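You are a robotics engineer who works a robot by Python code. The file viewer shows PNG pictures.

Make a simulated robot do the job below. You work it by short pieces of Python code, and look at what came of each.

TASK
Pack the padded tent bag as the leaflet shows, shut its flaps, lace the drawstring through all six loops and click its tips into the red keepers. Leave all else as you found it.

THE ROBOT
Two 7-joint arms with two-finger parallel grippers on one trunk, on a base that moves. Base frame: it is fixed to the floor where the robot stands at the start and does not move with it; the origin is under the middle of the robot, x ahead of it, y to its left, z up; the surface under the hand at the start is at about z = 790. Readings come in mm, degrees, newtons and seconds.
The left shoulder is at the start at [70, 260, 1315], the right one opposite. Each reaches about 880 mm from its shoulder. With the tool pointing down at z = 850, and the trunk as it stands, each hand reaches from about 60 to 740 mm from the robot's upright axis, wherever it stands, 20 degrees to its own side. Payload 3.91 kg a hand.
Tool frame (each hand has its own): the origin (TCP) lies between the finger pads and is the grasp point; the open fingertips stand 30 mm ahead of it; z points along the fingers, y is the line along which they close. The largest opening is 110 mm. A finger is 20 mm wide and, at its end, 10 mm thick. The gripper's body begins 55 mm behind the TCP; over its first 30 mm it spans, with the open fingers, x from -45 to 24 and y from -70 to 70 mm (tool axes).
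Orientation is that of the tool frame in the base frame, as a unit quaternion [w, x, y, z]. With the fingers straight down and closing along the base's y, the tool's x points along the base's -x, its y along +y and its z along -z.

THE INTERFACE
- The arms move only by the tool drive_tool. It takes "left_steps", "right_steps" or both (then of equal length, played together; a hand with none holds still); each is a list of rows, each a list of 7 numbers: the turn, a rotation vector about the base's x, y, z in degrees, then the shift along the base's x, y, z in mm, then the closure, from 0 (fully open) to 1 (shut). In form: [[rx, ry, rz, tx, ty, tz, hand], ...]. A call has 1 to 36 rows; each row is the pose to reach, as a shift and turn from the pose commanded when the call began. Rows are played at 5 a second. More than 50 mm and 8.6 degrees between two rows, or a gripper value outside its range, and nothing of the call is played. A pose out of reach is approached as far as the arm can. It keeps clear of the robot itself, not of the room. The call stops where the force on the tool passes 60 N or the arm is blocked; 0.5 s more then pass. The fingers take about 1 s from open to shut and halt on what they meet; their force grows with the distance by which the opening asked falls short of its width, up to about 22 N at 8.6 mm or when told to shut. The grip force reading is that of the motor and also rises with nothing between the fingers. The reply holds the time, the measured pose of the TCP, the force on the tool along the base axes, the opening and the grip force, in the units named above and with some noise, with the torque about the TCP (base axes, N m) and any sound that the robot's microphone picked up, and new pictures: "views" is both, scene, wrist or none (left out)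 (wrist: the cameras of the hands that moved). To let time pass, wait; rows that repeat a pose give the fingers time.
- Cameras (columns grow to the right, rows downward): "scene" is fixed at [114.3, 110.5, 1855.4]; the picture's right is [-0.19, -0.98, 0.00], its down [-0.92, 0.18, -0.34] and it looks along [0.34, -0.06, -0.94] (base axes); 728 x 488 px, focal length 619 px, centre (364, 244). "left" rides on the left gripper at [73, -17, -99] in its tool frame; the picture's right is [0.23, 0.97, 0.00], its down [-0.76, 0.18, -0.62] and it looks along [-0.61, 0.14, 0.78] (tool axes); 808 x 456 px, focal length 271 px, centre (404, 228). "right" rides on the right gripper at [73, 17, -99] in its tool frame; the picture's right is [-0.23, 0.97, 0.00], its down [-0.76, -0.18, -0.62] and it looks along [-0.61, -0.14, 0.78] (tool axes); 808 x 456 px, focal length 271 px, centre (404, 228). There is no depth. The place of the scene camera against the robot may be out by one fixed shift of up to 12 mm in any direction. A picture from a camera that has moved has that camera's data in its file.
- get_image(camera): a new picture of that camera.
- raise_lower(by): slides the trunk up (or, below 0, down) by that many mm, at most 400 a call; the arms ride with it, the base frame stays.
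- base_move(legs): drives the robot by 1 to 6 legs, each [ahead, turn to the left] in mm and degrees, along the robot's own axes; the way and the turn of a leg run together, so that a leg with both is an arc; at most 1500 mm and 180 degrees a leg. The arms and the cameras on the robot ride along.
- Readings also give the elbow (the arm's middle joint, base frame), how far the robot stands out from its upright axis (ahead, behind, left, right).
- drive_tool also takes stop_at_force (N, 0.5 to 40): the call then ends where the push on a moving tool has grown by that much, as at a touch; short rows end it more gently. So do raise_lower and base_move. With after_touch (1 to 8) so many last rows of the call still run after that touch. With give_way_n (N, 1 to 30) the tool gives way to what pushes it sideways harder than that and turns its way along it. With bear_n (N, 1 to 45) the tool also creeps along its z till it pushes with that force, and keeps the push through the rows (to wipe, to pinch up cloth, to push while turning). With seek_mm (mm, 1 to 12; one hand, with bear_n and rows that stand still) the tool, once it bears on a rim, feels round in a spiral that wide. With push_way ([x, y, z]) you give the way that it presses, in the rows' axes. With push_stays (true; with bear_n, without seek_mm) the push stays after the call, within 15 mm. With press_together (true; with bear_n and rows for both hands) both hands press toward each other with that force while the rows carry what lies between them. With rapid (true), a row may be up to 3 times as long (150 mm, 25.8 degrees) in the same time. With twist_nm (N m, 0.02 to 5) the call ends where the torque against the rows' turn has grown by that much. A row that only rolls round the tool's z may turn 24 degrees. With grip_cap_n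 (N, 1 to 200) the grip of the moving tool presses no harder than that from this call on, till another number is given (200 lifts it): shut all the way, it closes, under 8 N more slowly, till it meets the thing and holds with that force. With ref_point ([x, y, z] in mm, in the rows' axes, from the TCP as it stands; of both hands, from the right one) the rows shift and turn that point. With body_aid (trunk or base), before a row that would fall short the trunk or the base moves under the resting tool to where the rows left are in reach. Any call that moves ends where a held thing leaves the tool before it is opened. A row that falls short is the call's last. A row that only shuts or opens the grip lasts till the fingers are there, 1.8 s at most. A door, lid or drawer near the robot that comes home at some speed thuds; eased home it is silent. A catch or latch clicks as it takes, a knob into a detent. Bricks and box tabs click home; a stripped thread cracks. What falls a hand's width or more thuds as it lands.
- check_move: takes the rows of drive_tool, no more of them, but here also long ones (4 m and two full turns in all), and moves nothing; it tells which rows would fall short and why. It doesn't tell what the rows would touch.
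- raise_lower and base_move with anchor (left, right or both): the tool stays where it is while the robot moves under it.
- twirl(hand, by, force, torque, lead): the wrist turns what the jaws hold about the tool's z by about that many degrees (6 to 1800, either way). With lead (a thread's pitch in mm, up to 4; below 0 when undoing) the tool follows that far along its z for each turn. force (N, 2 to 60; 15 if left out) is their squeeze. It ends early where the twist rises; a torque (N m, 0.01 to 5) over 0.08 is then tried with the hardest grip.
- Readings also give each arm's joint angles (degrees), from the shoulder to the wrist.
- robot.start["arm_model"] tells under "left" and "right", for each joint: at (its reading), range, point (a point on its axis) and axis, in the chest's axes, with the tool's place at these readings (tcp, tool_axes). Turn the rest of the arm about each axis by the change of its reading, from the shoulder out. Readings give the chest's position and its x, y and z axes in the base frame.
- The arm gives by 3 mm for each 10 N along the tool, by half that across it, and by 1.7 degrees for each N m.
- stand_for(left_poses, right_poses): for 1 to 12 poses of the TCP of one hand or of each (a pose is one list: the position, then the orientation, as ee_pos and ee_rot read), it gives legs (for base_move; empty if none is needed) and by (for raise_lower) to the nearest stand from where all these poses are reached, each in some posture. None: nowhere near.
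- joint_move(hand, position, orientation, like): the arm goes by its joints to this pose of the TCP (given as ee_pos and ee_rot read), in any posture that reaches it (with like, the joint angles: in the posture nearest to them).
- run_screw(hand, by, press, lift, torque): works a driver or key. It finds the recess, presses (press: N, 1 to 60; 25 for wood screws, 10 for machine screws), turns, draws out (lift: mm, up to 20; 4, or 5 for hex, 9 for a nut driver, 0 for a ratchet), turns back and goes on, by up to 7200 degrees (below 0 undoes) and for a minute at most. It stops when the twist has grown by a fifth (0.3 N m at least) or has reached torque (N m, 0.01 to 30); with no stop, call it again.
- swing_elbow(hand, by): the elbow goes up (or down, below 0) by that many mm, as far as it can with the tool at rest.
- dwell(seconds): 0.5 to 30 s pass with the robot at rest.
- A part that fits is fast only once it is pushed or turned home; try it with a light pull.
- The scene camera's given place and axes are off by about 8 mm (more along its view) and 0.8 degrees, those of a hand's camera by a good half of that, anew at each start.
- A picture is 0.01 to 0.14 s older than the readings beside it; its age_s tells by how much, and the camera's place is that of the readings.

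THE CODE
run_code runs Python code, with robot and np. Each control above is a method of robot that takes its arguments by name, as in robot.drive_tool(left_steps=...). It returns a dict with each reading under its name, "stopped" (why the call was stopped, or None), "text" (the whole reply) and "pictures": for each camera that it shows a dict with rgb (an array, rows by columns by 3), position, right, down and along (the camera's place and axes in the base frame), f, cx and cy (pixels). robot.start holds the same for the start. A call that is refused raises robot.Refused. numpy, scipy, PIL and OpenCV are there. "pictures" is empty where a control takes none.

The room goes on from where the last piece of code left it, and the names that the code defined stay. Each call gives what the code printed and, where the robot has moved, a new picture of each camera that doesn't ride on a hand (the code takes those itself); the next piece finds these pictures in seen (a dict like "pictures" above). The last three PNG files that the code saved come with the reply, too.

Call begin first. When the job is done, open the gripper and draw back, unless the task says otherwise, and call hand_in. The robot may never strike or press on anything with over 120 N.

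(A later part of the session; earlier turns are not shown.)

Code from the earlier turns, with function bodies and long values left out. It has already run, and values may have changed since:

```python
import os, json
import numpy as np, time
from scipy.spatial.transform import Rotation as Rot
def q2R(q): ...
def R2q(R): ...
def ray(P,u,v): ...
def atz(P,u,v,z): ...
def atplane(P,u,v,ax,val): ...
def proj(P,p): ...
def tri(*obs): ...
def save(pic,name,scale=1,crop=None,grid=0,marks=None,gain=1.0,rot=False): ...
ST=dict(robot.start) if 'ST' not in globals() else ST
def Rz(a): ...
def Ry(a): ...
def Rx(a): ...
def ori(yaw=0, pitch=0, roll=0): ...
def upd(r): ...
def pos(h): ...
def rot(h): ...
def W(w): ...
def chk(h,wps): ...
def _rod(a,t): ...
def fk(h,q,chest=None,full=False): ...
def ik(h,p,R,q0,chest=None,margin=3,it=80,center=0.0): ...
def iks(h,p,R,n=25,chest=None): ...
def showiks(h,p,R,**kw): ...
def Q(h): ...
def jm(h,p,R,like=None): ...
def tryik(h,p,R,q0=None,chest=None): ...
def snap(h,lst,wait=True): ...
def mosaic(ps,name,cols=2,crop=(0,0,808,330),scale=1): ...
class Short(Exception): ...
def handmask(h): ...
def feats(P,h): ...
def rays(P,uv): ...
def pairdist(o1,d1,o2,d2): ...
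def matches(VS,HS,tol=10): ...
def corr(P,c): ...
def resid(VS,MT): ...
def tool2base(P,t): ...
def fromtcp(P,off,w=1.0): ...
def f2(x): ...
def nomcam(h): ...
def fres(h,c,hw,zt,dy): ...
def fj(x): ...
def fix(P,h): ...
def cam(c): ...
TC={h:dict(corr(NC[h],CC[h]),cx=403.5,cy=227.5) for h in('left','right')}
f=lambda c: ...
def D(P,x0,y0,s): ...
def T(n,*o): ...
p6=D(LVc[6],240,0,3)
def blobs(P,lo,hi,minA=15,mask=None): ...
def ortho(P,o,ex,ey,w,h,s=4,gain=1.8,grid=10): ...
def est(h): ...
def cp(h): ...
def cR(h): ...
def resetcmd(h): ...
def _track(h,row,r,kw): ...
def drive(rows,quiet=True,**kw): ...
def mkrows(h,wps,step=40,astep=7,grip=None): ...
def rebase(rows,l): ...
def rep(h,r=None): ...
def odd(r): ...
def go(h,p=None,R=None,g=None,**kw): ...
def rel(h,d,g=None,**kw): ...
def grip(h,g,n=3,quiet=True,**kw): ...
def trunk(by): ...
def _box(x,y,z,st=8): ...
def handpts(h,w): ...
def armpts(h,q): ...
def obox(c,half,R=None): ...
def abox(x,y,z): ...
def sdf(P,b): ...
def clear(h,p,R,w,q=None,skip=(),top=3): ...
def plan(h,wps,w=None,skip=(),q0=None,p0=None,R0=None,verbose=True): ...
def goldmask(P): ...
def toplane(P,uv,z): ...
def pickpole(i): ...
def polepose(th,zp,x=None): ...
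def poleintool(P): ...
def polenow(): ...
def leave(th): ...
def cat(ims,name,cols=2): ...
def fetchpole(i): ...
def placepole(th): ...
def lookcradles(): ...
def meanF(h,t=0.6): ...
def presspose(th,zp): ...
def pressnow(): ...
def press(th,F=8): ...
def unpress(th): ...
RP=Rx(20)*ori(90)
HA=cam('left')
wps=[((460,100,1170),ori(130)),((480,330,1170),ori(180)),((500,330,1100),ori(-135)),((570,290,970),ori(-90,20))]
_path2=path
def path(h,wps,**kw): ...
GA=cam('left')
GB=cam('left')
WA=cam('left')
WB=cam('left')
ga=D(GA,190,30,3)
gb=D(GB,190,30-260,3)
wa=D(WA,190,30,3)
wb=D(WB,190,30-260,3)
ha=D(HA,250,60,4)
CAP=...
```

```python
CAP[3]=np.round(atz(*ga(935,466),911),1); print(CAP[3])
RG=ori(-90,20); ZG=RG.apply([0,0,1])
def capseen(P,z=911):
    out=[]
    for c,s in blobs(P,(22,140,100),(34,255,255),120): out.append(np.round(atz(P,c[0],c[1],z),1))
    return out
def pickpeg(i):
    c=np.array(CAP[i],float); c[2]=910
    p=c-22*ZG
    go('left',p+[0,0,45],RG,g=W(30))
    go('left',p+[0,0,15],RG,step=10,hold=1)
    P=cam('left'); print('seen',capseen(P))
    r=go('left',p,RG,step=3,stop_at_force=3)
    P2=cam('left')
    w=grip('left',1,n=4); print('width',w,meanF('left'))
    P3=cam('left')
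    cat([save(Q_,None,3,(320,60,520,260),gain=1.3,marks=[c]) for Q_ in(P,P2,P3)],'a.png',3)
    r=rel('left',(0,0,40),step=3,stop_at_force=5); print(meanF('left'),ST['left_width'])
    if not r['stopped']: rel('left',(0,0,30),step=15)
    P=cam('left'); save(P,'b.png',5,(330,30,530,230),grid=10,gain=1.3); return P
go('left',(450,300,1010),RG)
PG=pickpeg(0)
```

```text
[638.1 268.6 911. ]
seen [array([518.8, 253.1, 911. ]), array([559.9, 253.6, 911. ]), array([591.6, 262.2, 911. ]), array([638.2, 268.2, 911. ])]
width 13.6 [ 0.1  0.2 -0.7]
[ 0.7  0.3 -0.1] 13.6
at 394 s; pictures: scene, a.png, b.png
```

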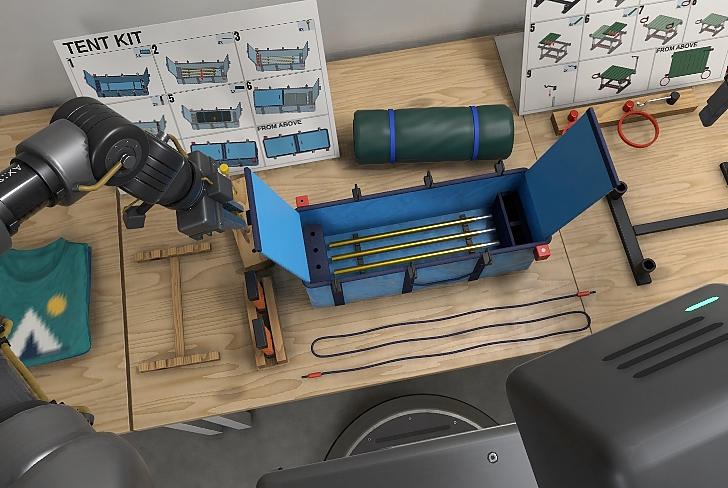

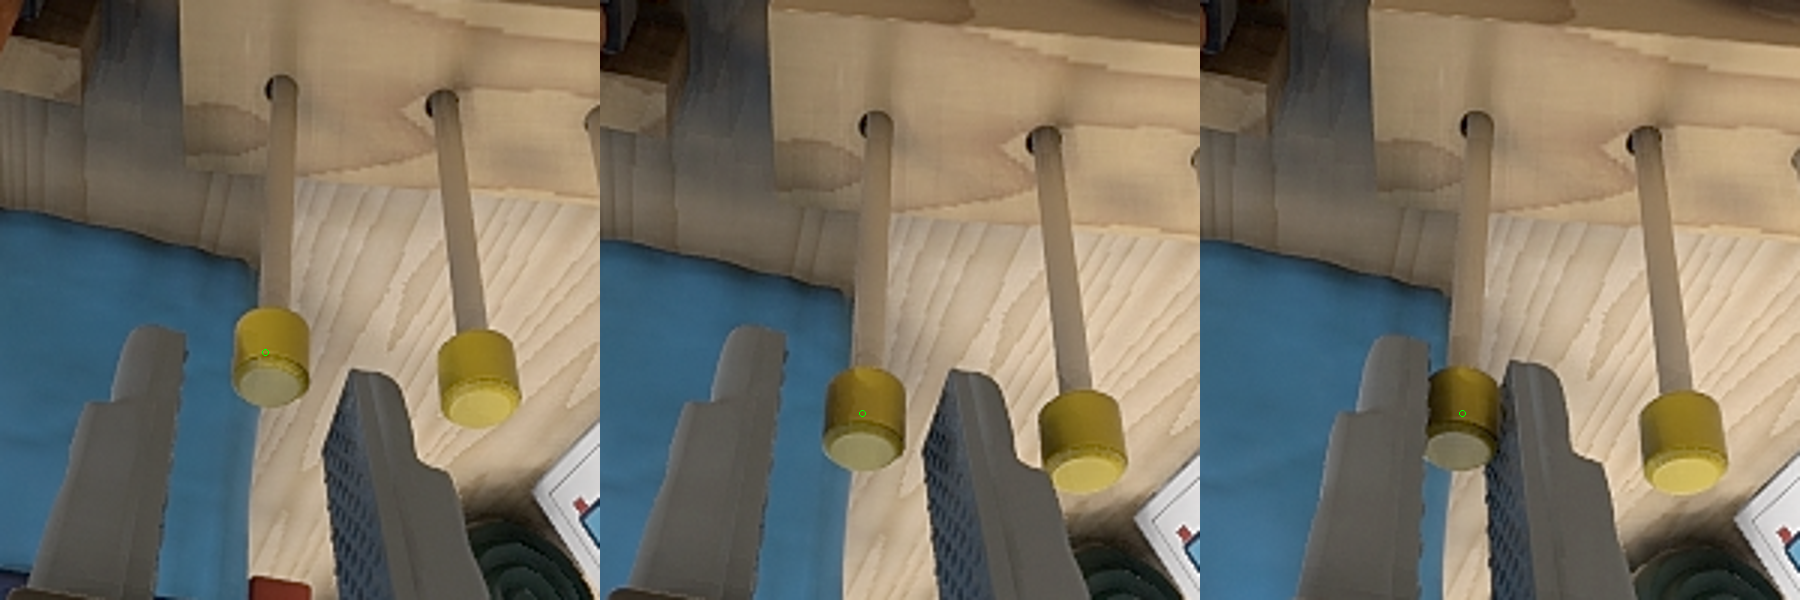

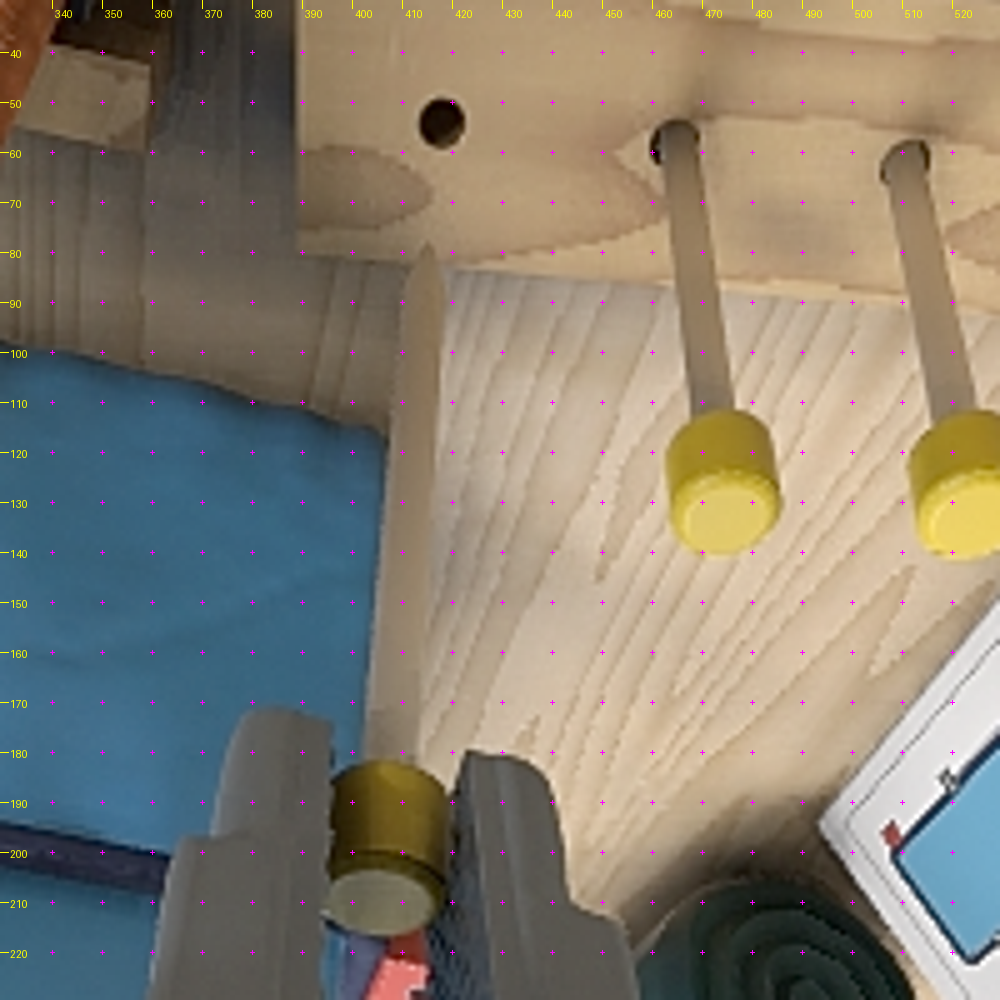

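```python
def onsphere(C,u,v,c,L):
    o,d=ray(C,u,v); b=d@(o-c); t=-b+np.sqrt(b*b-((o-c)@(o-c)-L*L)); return o+t*d
def align(a,b):
    a=a/np.linalg.norm(a); b=np.array(b,float)/np.linalg.norm(b); x=np.cross(a,b); s=np.linalg.norm(x)
    return Rot.from_rotvec(x/s*np.arctan2(s,a@b)) if s>1e-9 else Rot.identity()
capT=np.array([0,0,21.5]); tipT=onsphere(TC['left'],415.3,78,capT,118); print(tipT, RG.apply(tipT-capT))
def pegpose(tip):
    R=align(RP.apply(tipT-capT),(0,0,-1))*RP; return np.array(tip,float)-R.apply(tipT),R
HX=[422.2,451.8,481.5,511.2]; HY=142.5
def carrypeg():
    path('left',[((540,310,1050),RG),((500,320,1270),ori(-130,15)),((480,200,1275),ori(180,15)),((467,30,1270),ori(130,15)),((467,20,1150),ori(90,15))],step=35)
plan('left',[((540,310,1050),RG),((500,320,1270),ori(-130,15)),((480,200,1275),ori(180,15)),((467,30,1270),ori(130,15)),((467,20,1150),ori(90,15)),pegpose((HX[0],130,900)),pegpose((HX[0],HY,870)),pegpose((HX[0],HY,830))],w=16)
```

```text
[ 40.5863295   -1.26704632 132.29325093] [  -1.26704632    0.24515078 -117.99294256]
[ 540.  310. 1050.] ikerr 0.0 [  83   47 -102   88  -59   11   41] [(36.0, 'body', 'tabL'), (42.1, 'body', 'flapL'), (56.9, 'finger', 'tabL')]
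[ 500.  320. 1270.] ikerr 0.1 [ 117   44 -112   98  -81   33   12] [(76.9, 'finger', 'tabL'), (87.5, 'finger', 'flapL'), (89.5, 'body', 'flapL')]
[ 480.  200. 1275.] ikerr 0.0 [ 117   24 -112  100  -80   37  -18] [(134.8, 'finger', 'flapL'), (163.8, 'finger', 'tabL'), (213.3, 'body', 'flapL')]
[ 467.   30. 1270.] ikerr 0.0 [ 120   -6 -114   89  -77   40  -53] [(135.4, 'finger', 'flapL'), (163.9, 'finger', 'tabL'), (213.5, 'body', 'flapL')]
[ 467.   20. 1150.] ikerr 0.0 [ 111  -13 -124   93  -66   22  -79] [(166.1, 'finger', 'tabL'), (167.3, 'finger', 'flapL'), (170.0, 'finger', 'N2')]
[ 422.  123. 1038.] ikerr 0.0 [  99   -7 -134  105  -63    5  -73] [(34.8, 'finger', 'flapL'), (52.7, 'finger', 'N1'), (58.1, 'body', 'flapL')]
[ 422.  135. 1008.] ikerr 0.0 [  96   -6 -137  103  -61    2  -75] [(14.2, 'finger', 'flapL'), (26.7, 'finger', 'N1'), (37.4, 'body', 'flapL')]
[422. 135. 968.] ikerr 0.0 [  90   -7 -140   98  -60    0  -77] [(2.5, 'finger', 'flapL'), (4.8, 'finger', 'wallN'), (7.3, 'finger', 'N1')]
at 394 s; pictures: none, as the robot has not moved
```

```python
carrypeg()
path('left',[pegpose((HX[0]+10,125,950)),pegpose((HX[0],138,885))],step=25)
go('left',*pegpose((HX[0],HY,870)),step=5,stop_at_force=2)
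P=cam('left')
tip=est('left')+rot('left').apply(tipT); print(tip)
save(P,'a.png',10,(360,30,480,120),grid=10,gain=1.6,marks=[(HX[0],HY,864),tip])
```

```text
[422.12755913 141.84737447 870.78589897]
at 405 s; pictures: scene, a.png
```

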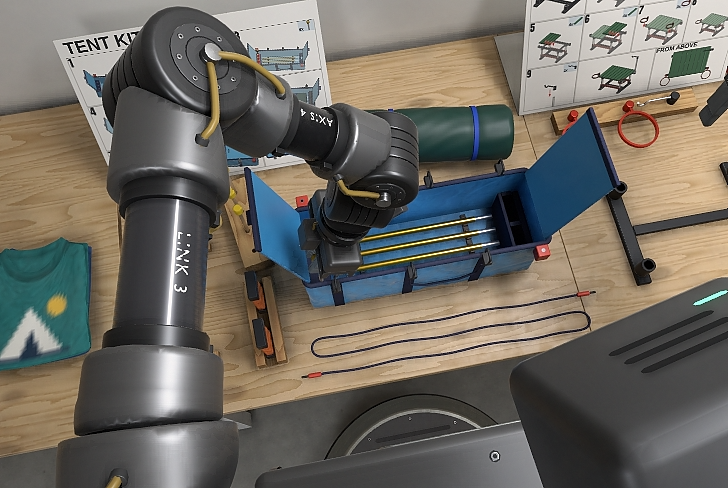

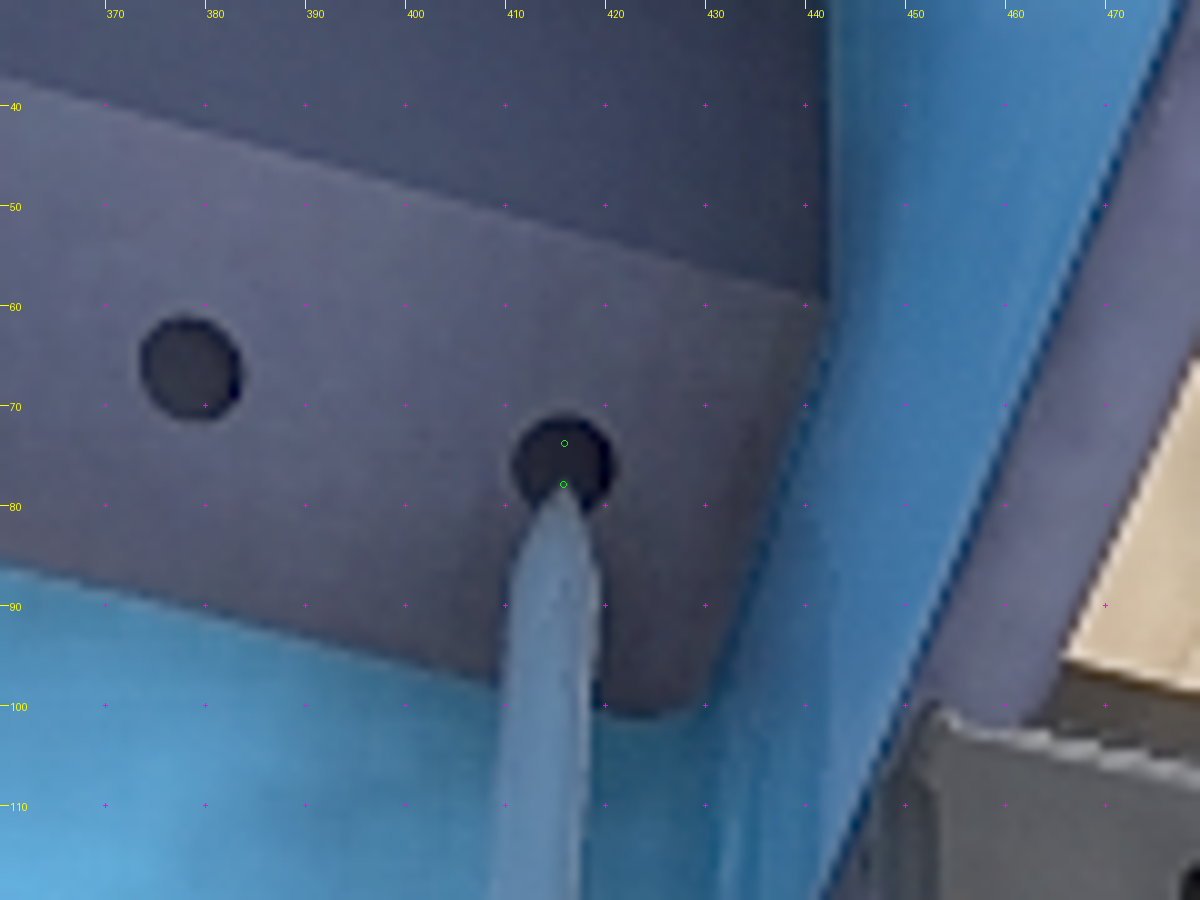

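```python
def tipnow(): return np.round(est('left')+rot('left').apply(tipT),1)
rel('left',(0,0.8,0))
r=rel('left',(0,0,-16),step=1,stop_at_force=2); print(meanF('left'),tipnow())
P=cam('left')
if not r['stopped']:
    r=rel('left',(0,0,-25),step=1.5,stop_at_force=3); print(meanF('left'),tipnow())
P2=cam('left')
cat([save(Q_,None,4,(330,50,530,260),gain=1.6) for Q_ in(P,P2)],'a.png')
```

```text
[ 0.1 -0.4  0.1] [422.1 142.8 855.2]
[-0.4  0.2 -0.4] [421.2 143.2 830.3]
at 414 s; pictures: scene, a.png
```

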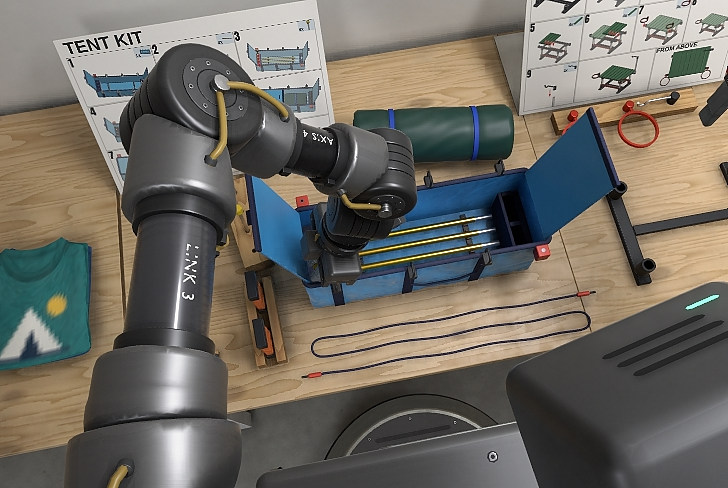

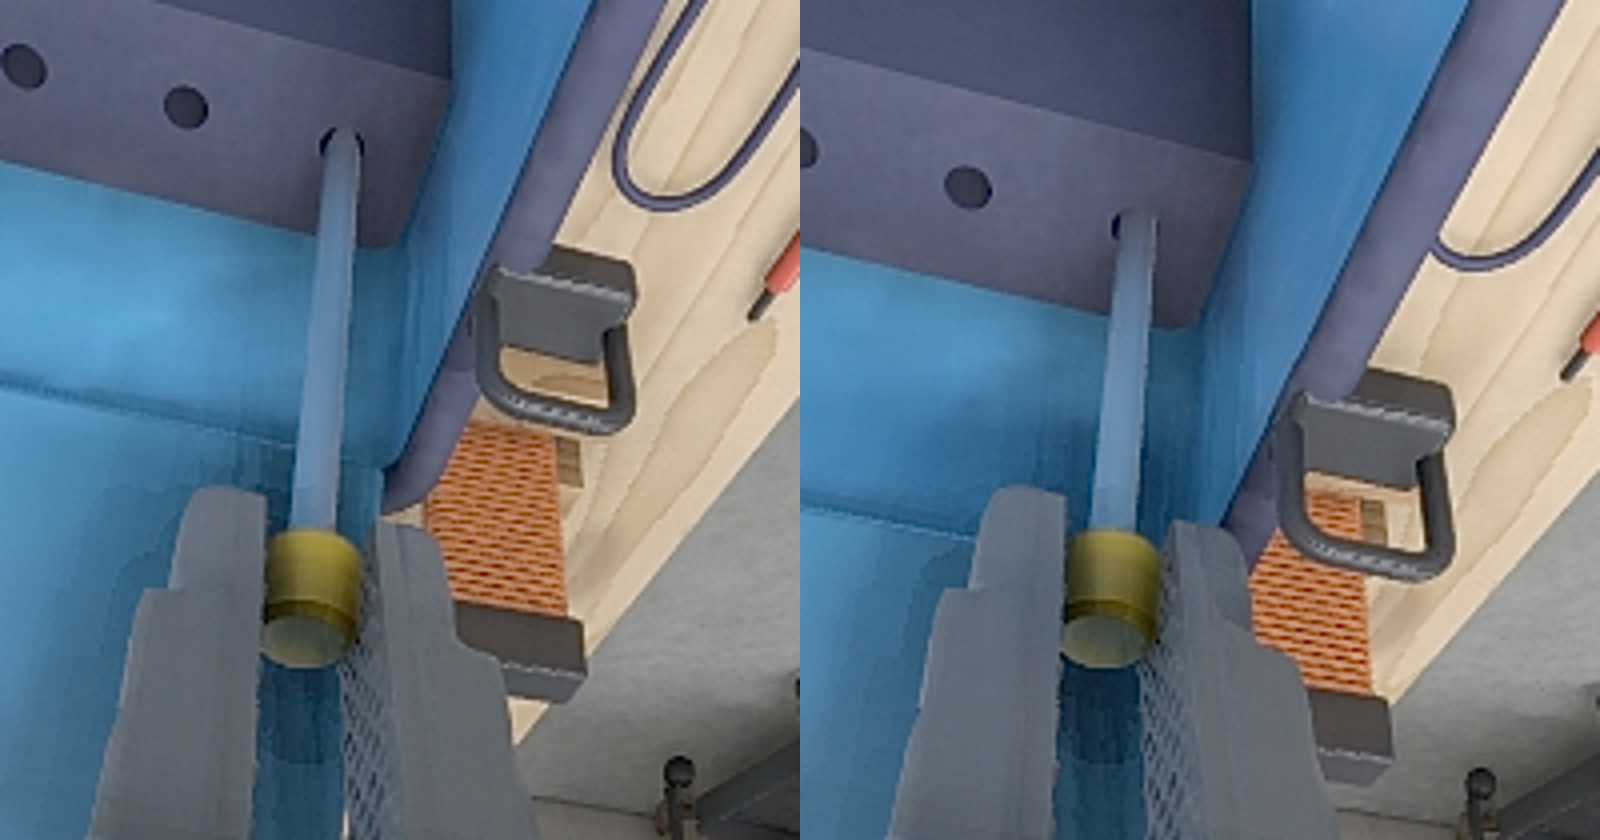

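```python
grip('left',W(21),n=4,quiet=False)
P=cam('left')
rel('left',(0,-3,12),step=6)
def presspeg(x,F=6):
    xx=min(max(x,425.5),509.5)
    R=ori(90,20); top=np.array([xx,142.5,945.]); 
    # the lower edge of the fingertips (tool x=+10) comes down on the cap
    go('left',top-R.apply((7,0,30)),R,g=W(1),hold=3)
    r=rel('left',(0,0,-30),step=1,stop_at_force=2); print('touch',np.round(est('left')+rot('left').apply((10,0,30)),1))
    r=rel('left',(0,0,-10),step=0.6,stop_at_force=F); print('pressed',np.round(est('left')+rot('left').apply((10,0,30)),1),meanF('left'))
    Q_=cam('left')
    rel('left',(0,-3,35),step=8); return Q_
P2=presspeg(HX[0]); P3=cam('left')
cat([save(Q_,None,3,(330,50,530,260),gain=1.6) for Q_ in(P,P2,P3)],'a.png',3)
```

```text
left pos [421.2 135.7 968.1] z [-0.01  0.34 -0.94] F [0.4, -0.1, 1.4] w 20.5 q [  86   -3 -132   96  -69   -4  -80]
left pos [425.4 139.4 963. ] z [-0.    0.34 -0.94] F [-0.1, 0.2, -0.4] w 0.1 q [  86   -3 -132   96  -68   -5  -81]
   > stopped in row 17 (left hand): the force on the tool changed by as much as was asked; the commanded pose now lies on the row's line, as far along as the tool got
touch [424.9 140.1 931.4]
pressed [424.1 140.  921. ] [-0.1 -0.3 -0.1]
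at 427 s; pictures: scene, a.png
```

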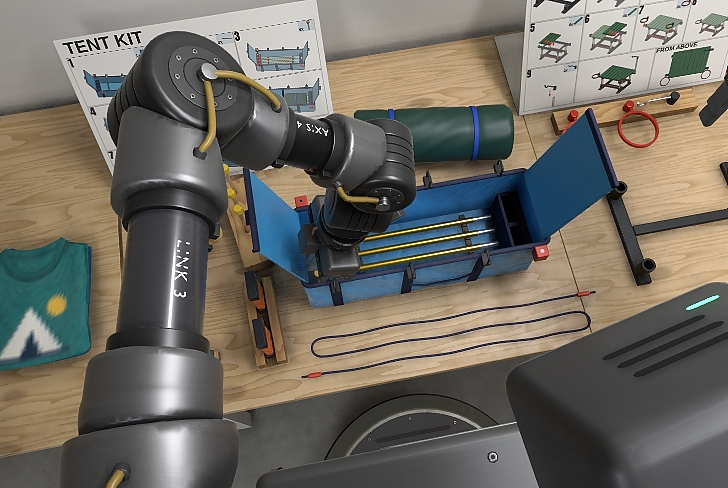

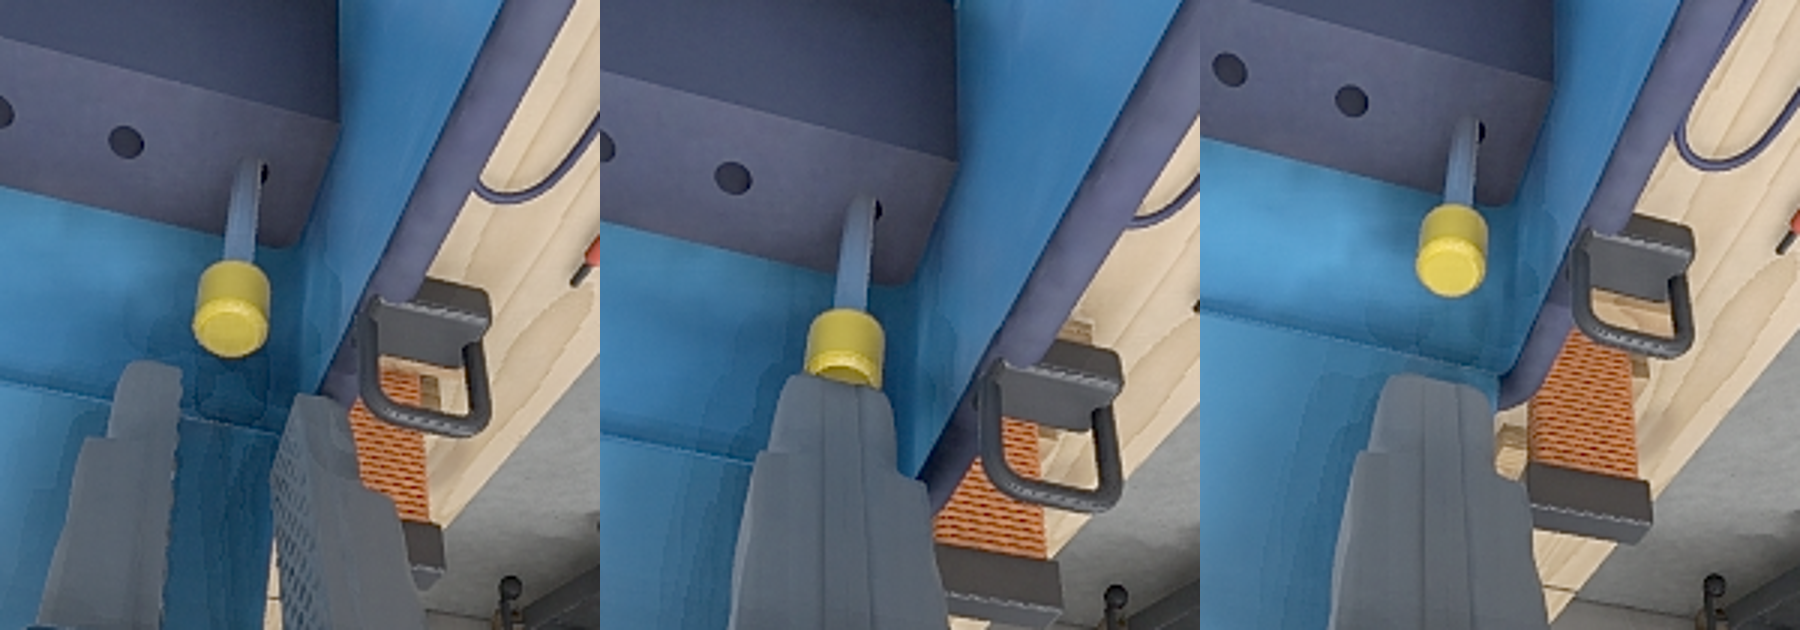

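```python
def presspeg(x,y=141.0,F=6):
    xx=min(max(x,425.5),509.5)
    R=ori(90,14); top=np.array([xx,y,945.]); 
    go('left',top-R.apply((0,0,30)),R,g=W(1),hold=3)
    r=rel('left',(0,0,-42),step=1.2,stop_at_force=2); print('touch',np.round(est('left')+rot('left').apply((0,0,30)),1))
    r=rel('left',(0,0,-8),step=0.6,stop_at_force=F); print('pressed',np.round(est('left')+rot('left').apply((0,0,30)),1),meanF('left'))
    Q_=cam('left')
    rel('left',(0,-3,40),step=8); return Q_
P2=presspeg(HX[0]); P3=cam('left')
cat([save(Q_,None,3,(270,30,530,260),gain=1.6,marks=[(x,144,864) for x in HX]) for Q_ in(P2,P3)],'a.png',2)
```

```text
left pos [426.3 134.6 951.2] z [ 0.    0.24 -0.97] F [-0.6, 0.4, 0.0] w 0.1 q [  82    3 -126   96  -68  -11  -86]
   > stopped in row 21 (left hand): the force on the tool changed by as much as was asked; the commanded pose now lies on the row's line, as far along as the tool got
touch [426.1 141.6 922.3]
left pos [426.1 134.4 951.1] z [ 0.    0.24 -0.97] F [0.2, 0.2, 1.6] w 0.1 q [  82    3 -126   96  -68  -11  -86]
   > stopped in row 5 (left hand): the force on the tool changed by as much as was asked; the commanded pose now lies on the row's line, as far along as the tool got
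pressed [425.9 141.4 922.2] [ 0.1  0.  -0.1]
at 437 s; pictures: scene, a.png
```

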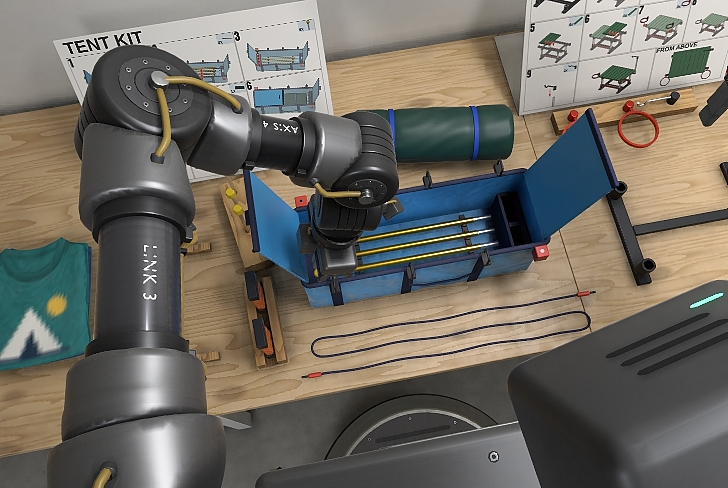

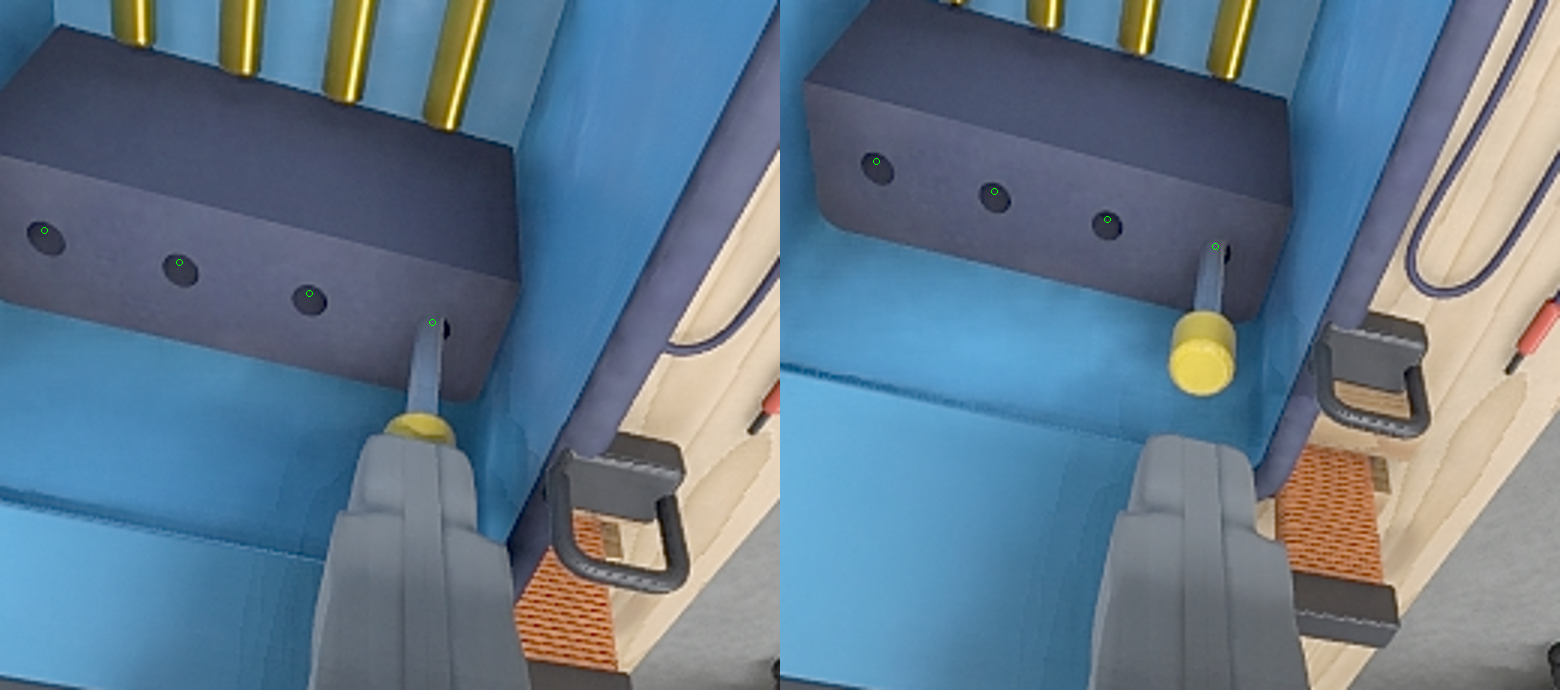

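```python
HY=145.0
def backtostand():
    path('left',[((467,60,1050),ori(90,15)),((467,60,1175),ori(110,10)),((480,330,1175),ori(180,5))])
    path('left',[((520,330,1100),ori(-135,15)),((540,310,1010),RG)])
def findtip(P):
    g=P['rgb'].astype(float).sum(2); v=100; 
    # follow the bright shank up the picture over the dark block
    u=413.; last=None
    for v in range(92,62,-1):
        seg=g[v,int(u)-12:int(u)+13]; bg=np.percentile(seg,25); m=seg>bg+55
        idx=np.where(m)[0]
        if len(idx)==0 or (last is not None and len(idx)>13): break
        u=int(u)-12+idx.mean(); last=(u,v-1.0)
    return last
def hoverpeg(j):
    global tipT
    tipT=np.array([40.6,-0.5,132.3])
    path('left',[pegpose((HX[j],125,950)),pegpose((HX[j],HY-6,895))],step=25)
    go('left',*pegpose((HX[j],HY-8,880)),step=8)
    P=cam('left'); t=findtip(P); print('tip px',t)
    if t: tipT=onsphere(TC['left'],t[0],t[1],capT,118); print(tipT)
    go('left',*pegpose((HX[j],HY,870)),step=5,stop_at_force=2)
    P2=cam('left')
    cat([save(P,None,8,(375,45,455,115),gain=1.6,marks=[t] if t else None),save(P2,None,8,(375,45,455,115),grid=10,gain=1.6,marks=[(HX[j],HY+1,864),tipnow()])],'b.png')
backtostand(); pickpeg(1); carrypeg(); hoverpeg(1)
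```

```text
seen [array([557.4, 258.4, 911. ]), array([590.5, 264.5, 911. ]), array([637.4, 269.1, 911. ])]
width 13.9 [ 0.2 -0.2 -0.6]
[-0.1  0.4 -0.3] 13.9
tip px (np.float64(422.1818181818182), 77.0)
[ 42.57315666   3.6545963  131.49168268]
at 468 s; pictures: scene, a.png, b.png
```

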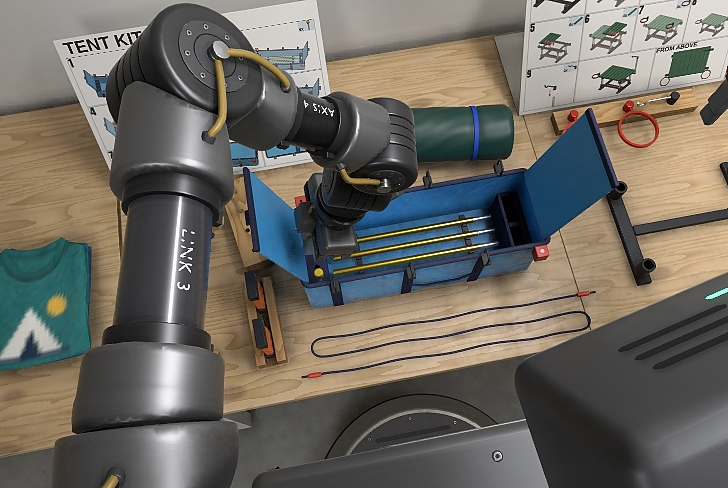

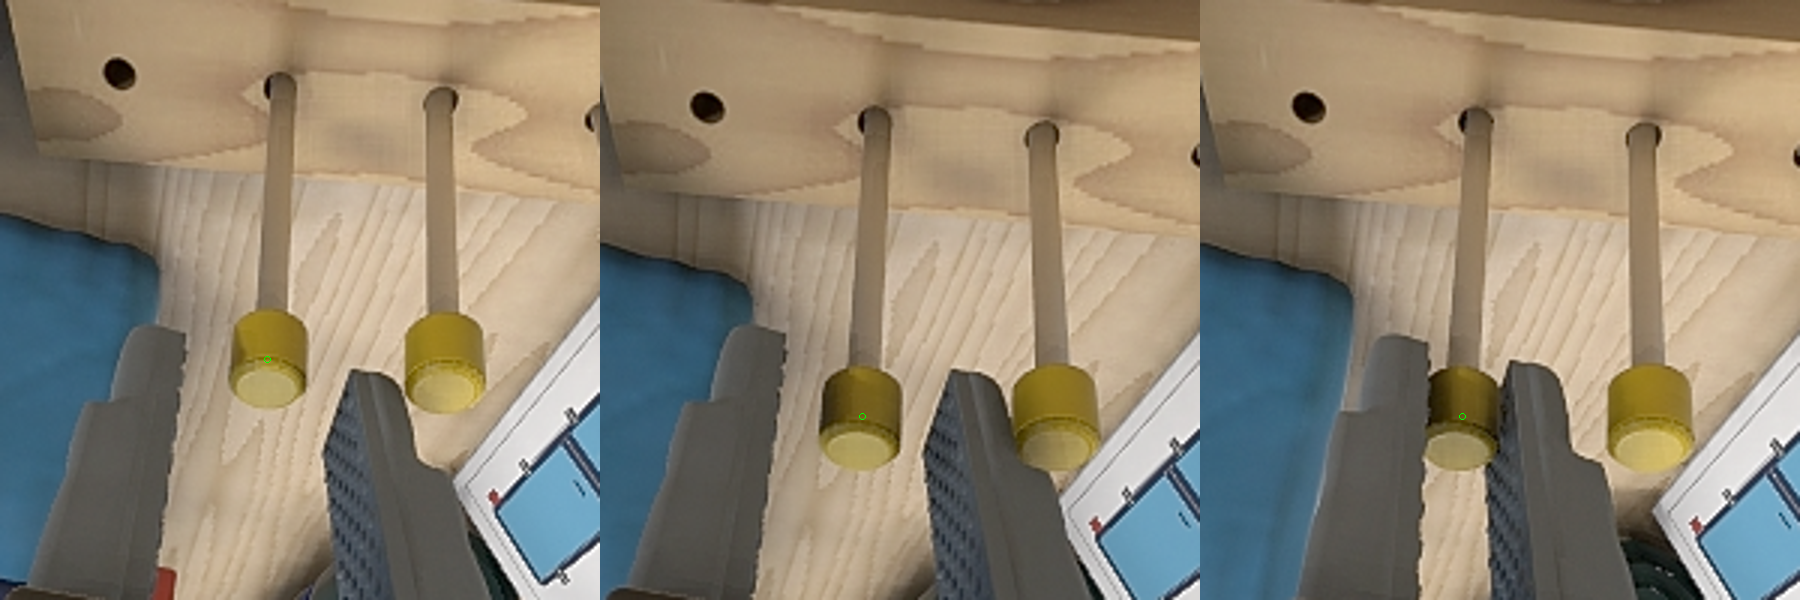

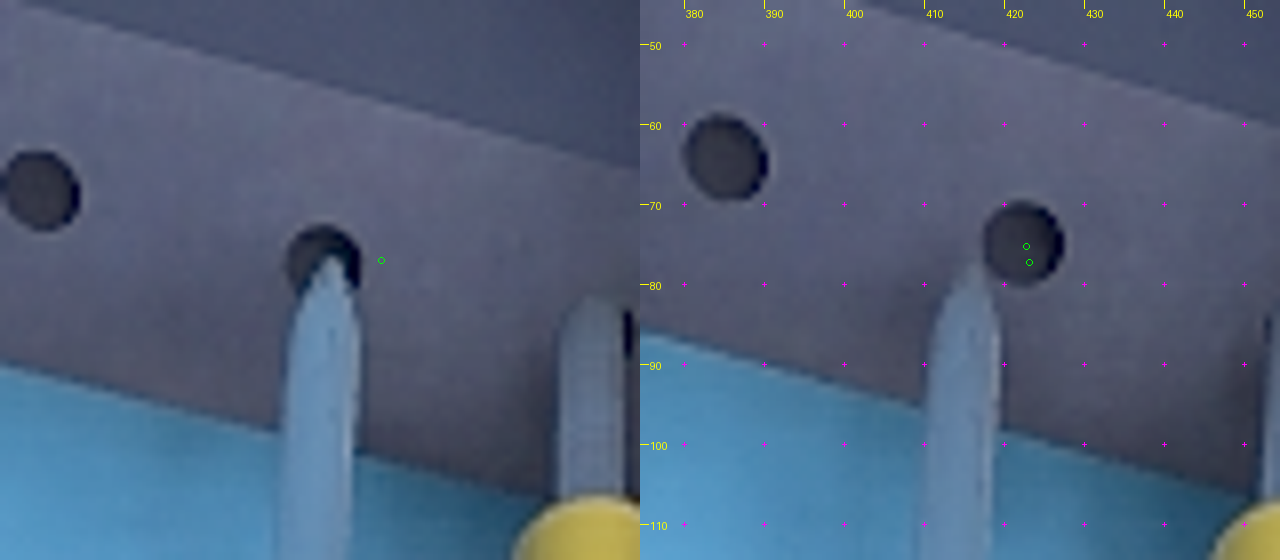

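```python
def insertpeg(j,u,v,deep=False):
    global tipT
    tipT=onsphere(TC['left'],u,v,capT,118)
    go('left',*pegpose((HX[j],HY,871)),step=3,astep=2,stop_at_force=2)
    P=cam('left')
    r=rel('left',(0,0,-16),step=1,stop_at_force=2); print(meanF('left'),tipnow())
    P2=cam('left')
    if not r['stopped']:
        r=rel('left',(0,0,-25),step=1.5,stop_at_force=3); print(meanF('left'),tipnow())
        if not r['stopped'] and deep:
            r=rel('left',(0,0,-30),step=1.5,stop_at_force=3); print(meanF('left'),tipnow())
    if tipnow()[2]<845:
        grip('left',W(19.5),n=4); rel('left',(0,-2,42 if deep else 12),step=6); ok=True
    else: ok=False
    P3=cam('left')
    cat([save(Q_,None,3,(330,40,530,230),gain=1.6) for Q_ in(P,P2,P3)],'c.png',3); return ok
def hoverpeg(j):
    global tipT
    tipT=np.array([41,-0.8,132.2])
    path('left',[pegpose((HX[j],125,950)),pegpose((HX[j],HY-6,895))],step=25)
    go('left',*pegpose((HX[j],HY-4,878)),step=8)
    P=cam('left'); save(P,'b.png',8,(375,45,455,115),grid=10,gain=1.6,marks=[(HX[j],HY+1,864)])
if insertpeg(1,416,76.5):
    backtostand(); pickpeg(2); carrypeg(); hoverpeg(2)
```

```text
[ 0.7 -0.1 -0.2] [450.9 145.8 852.8]
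[-1.2 -0.8  0.8] [451.5 146.4 830. ]
seen [array([591.1, 267.6, 911. ]), array([640.1, 266. , 911. ])]
width 13.6 [0.6 0.2 0.2]
[ 0.6 -1.  -0.3] 13.6
at 511 s; pictures: scene, c.png, a.png, b.png
```

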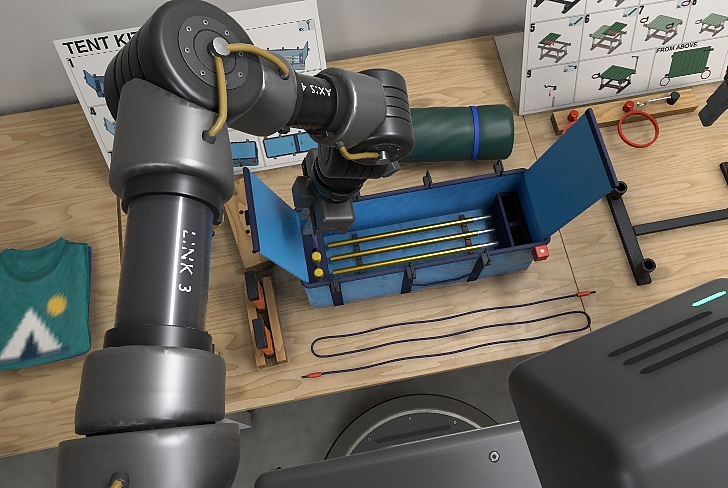

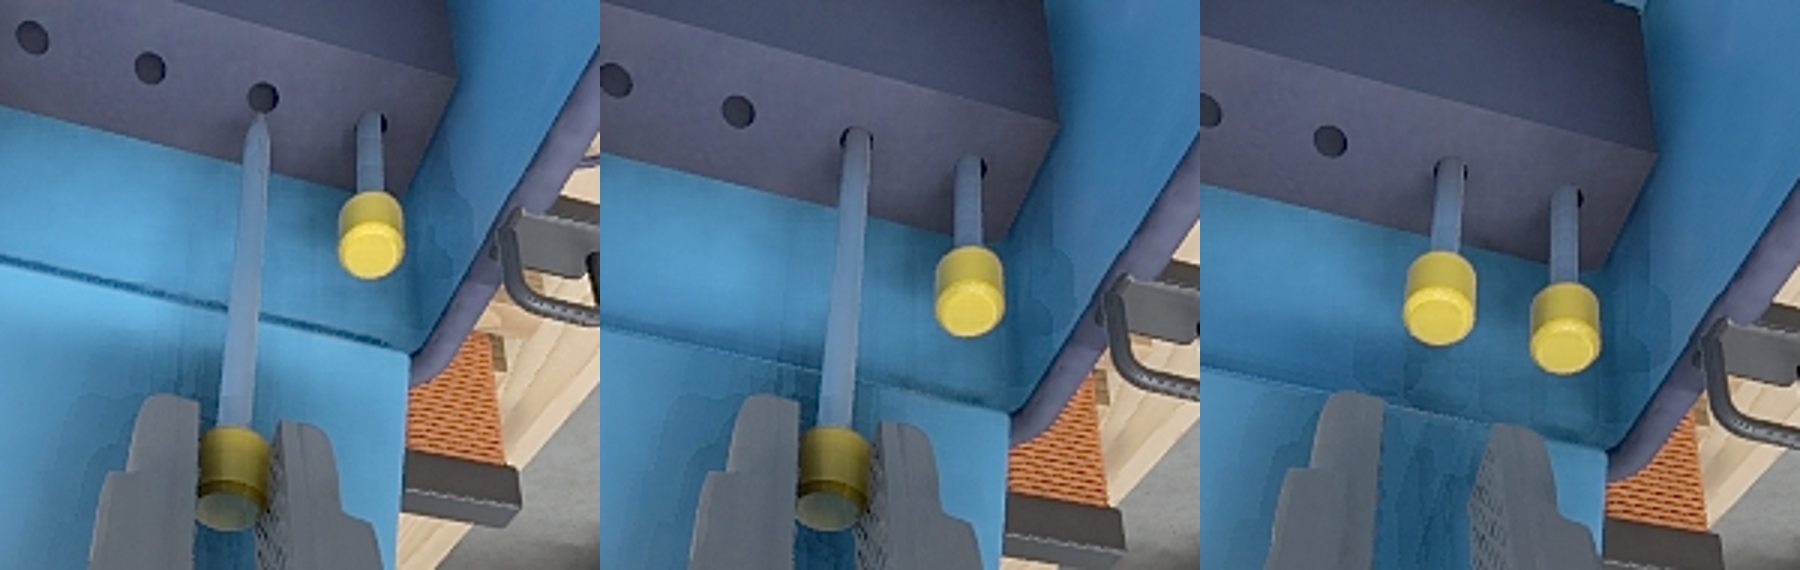

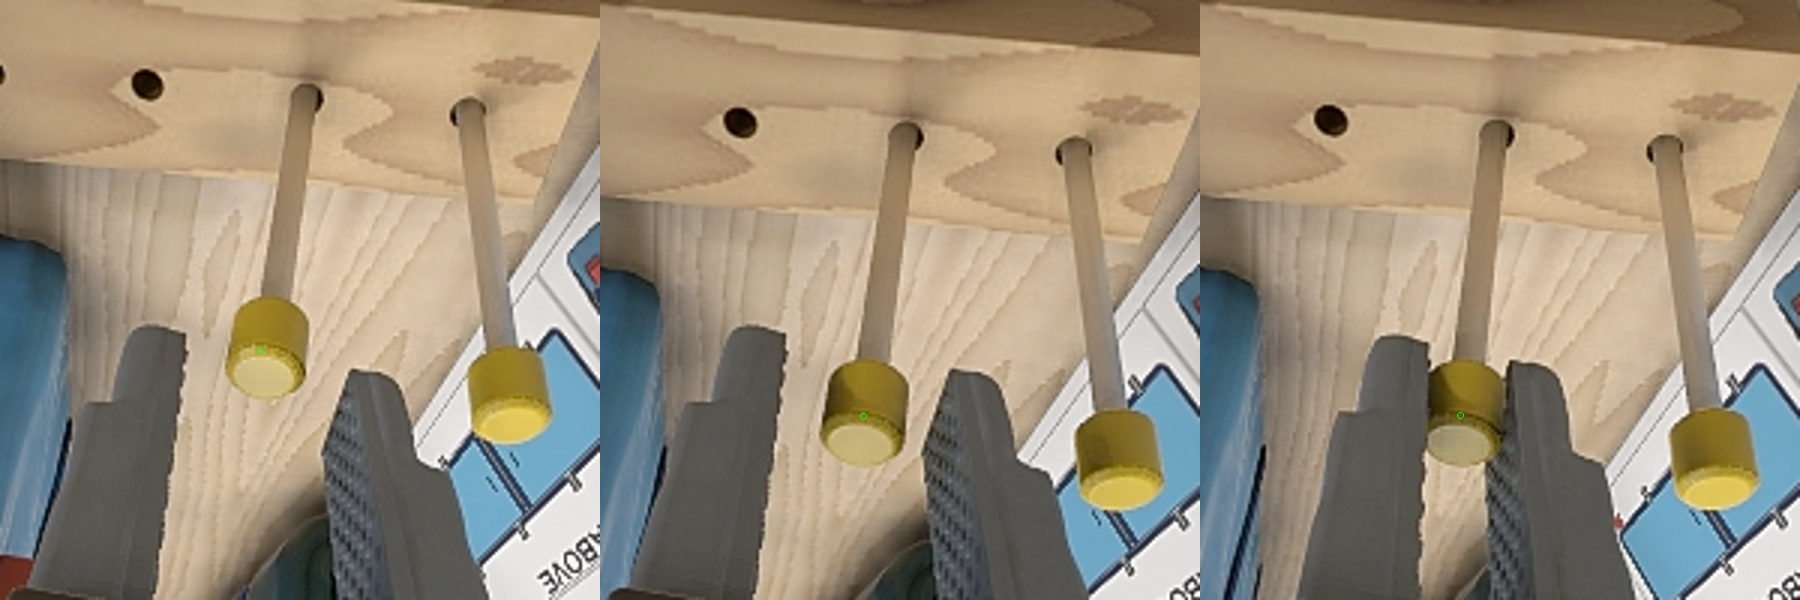

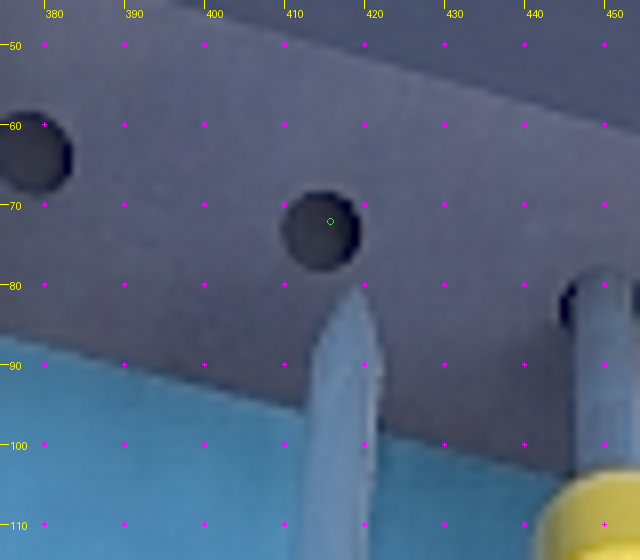

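```python
HY=144.5
if insertpeg(2,419,80):
    backtostand(); pickpeg(3); os.remove('a.png')
    rel('left',(0,20,40)); carrypeg(); hoverpeg(3)
```

```text
[ 0.1  0.4 -0.1] [481.7 145.5 855.7]
[-0.6  0.2 -0.3] [482.1 145.  830.6]
seen [array([639.6, 265.6, 911. ])]
width 13.7 [-0.4  0.2 -0.5]
[-0.2  0.4 -0.8] 13.7
at 552 s; pictures: scene, c.png, b.png
```

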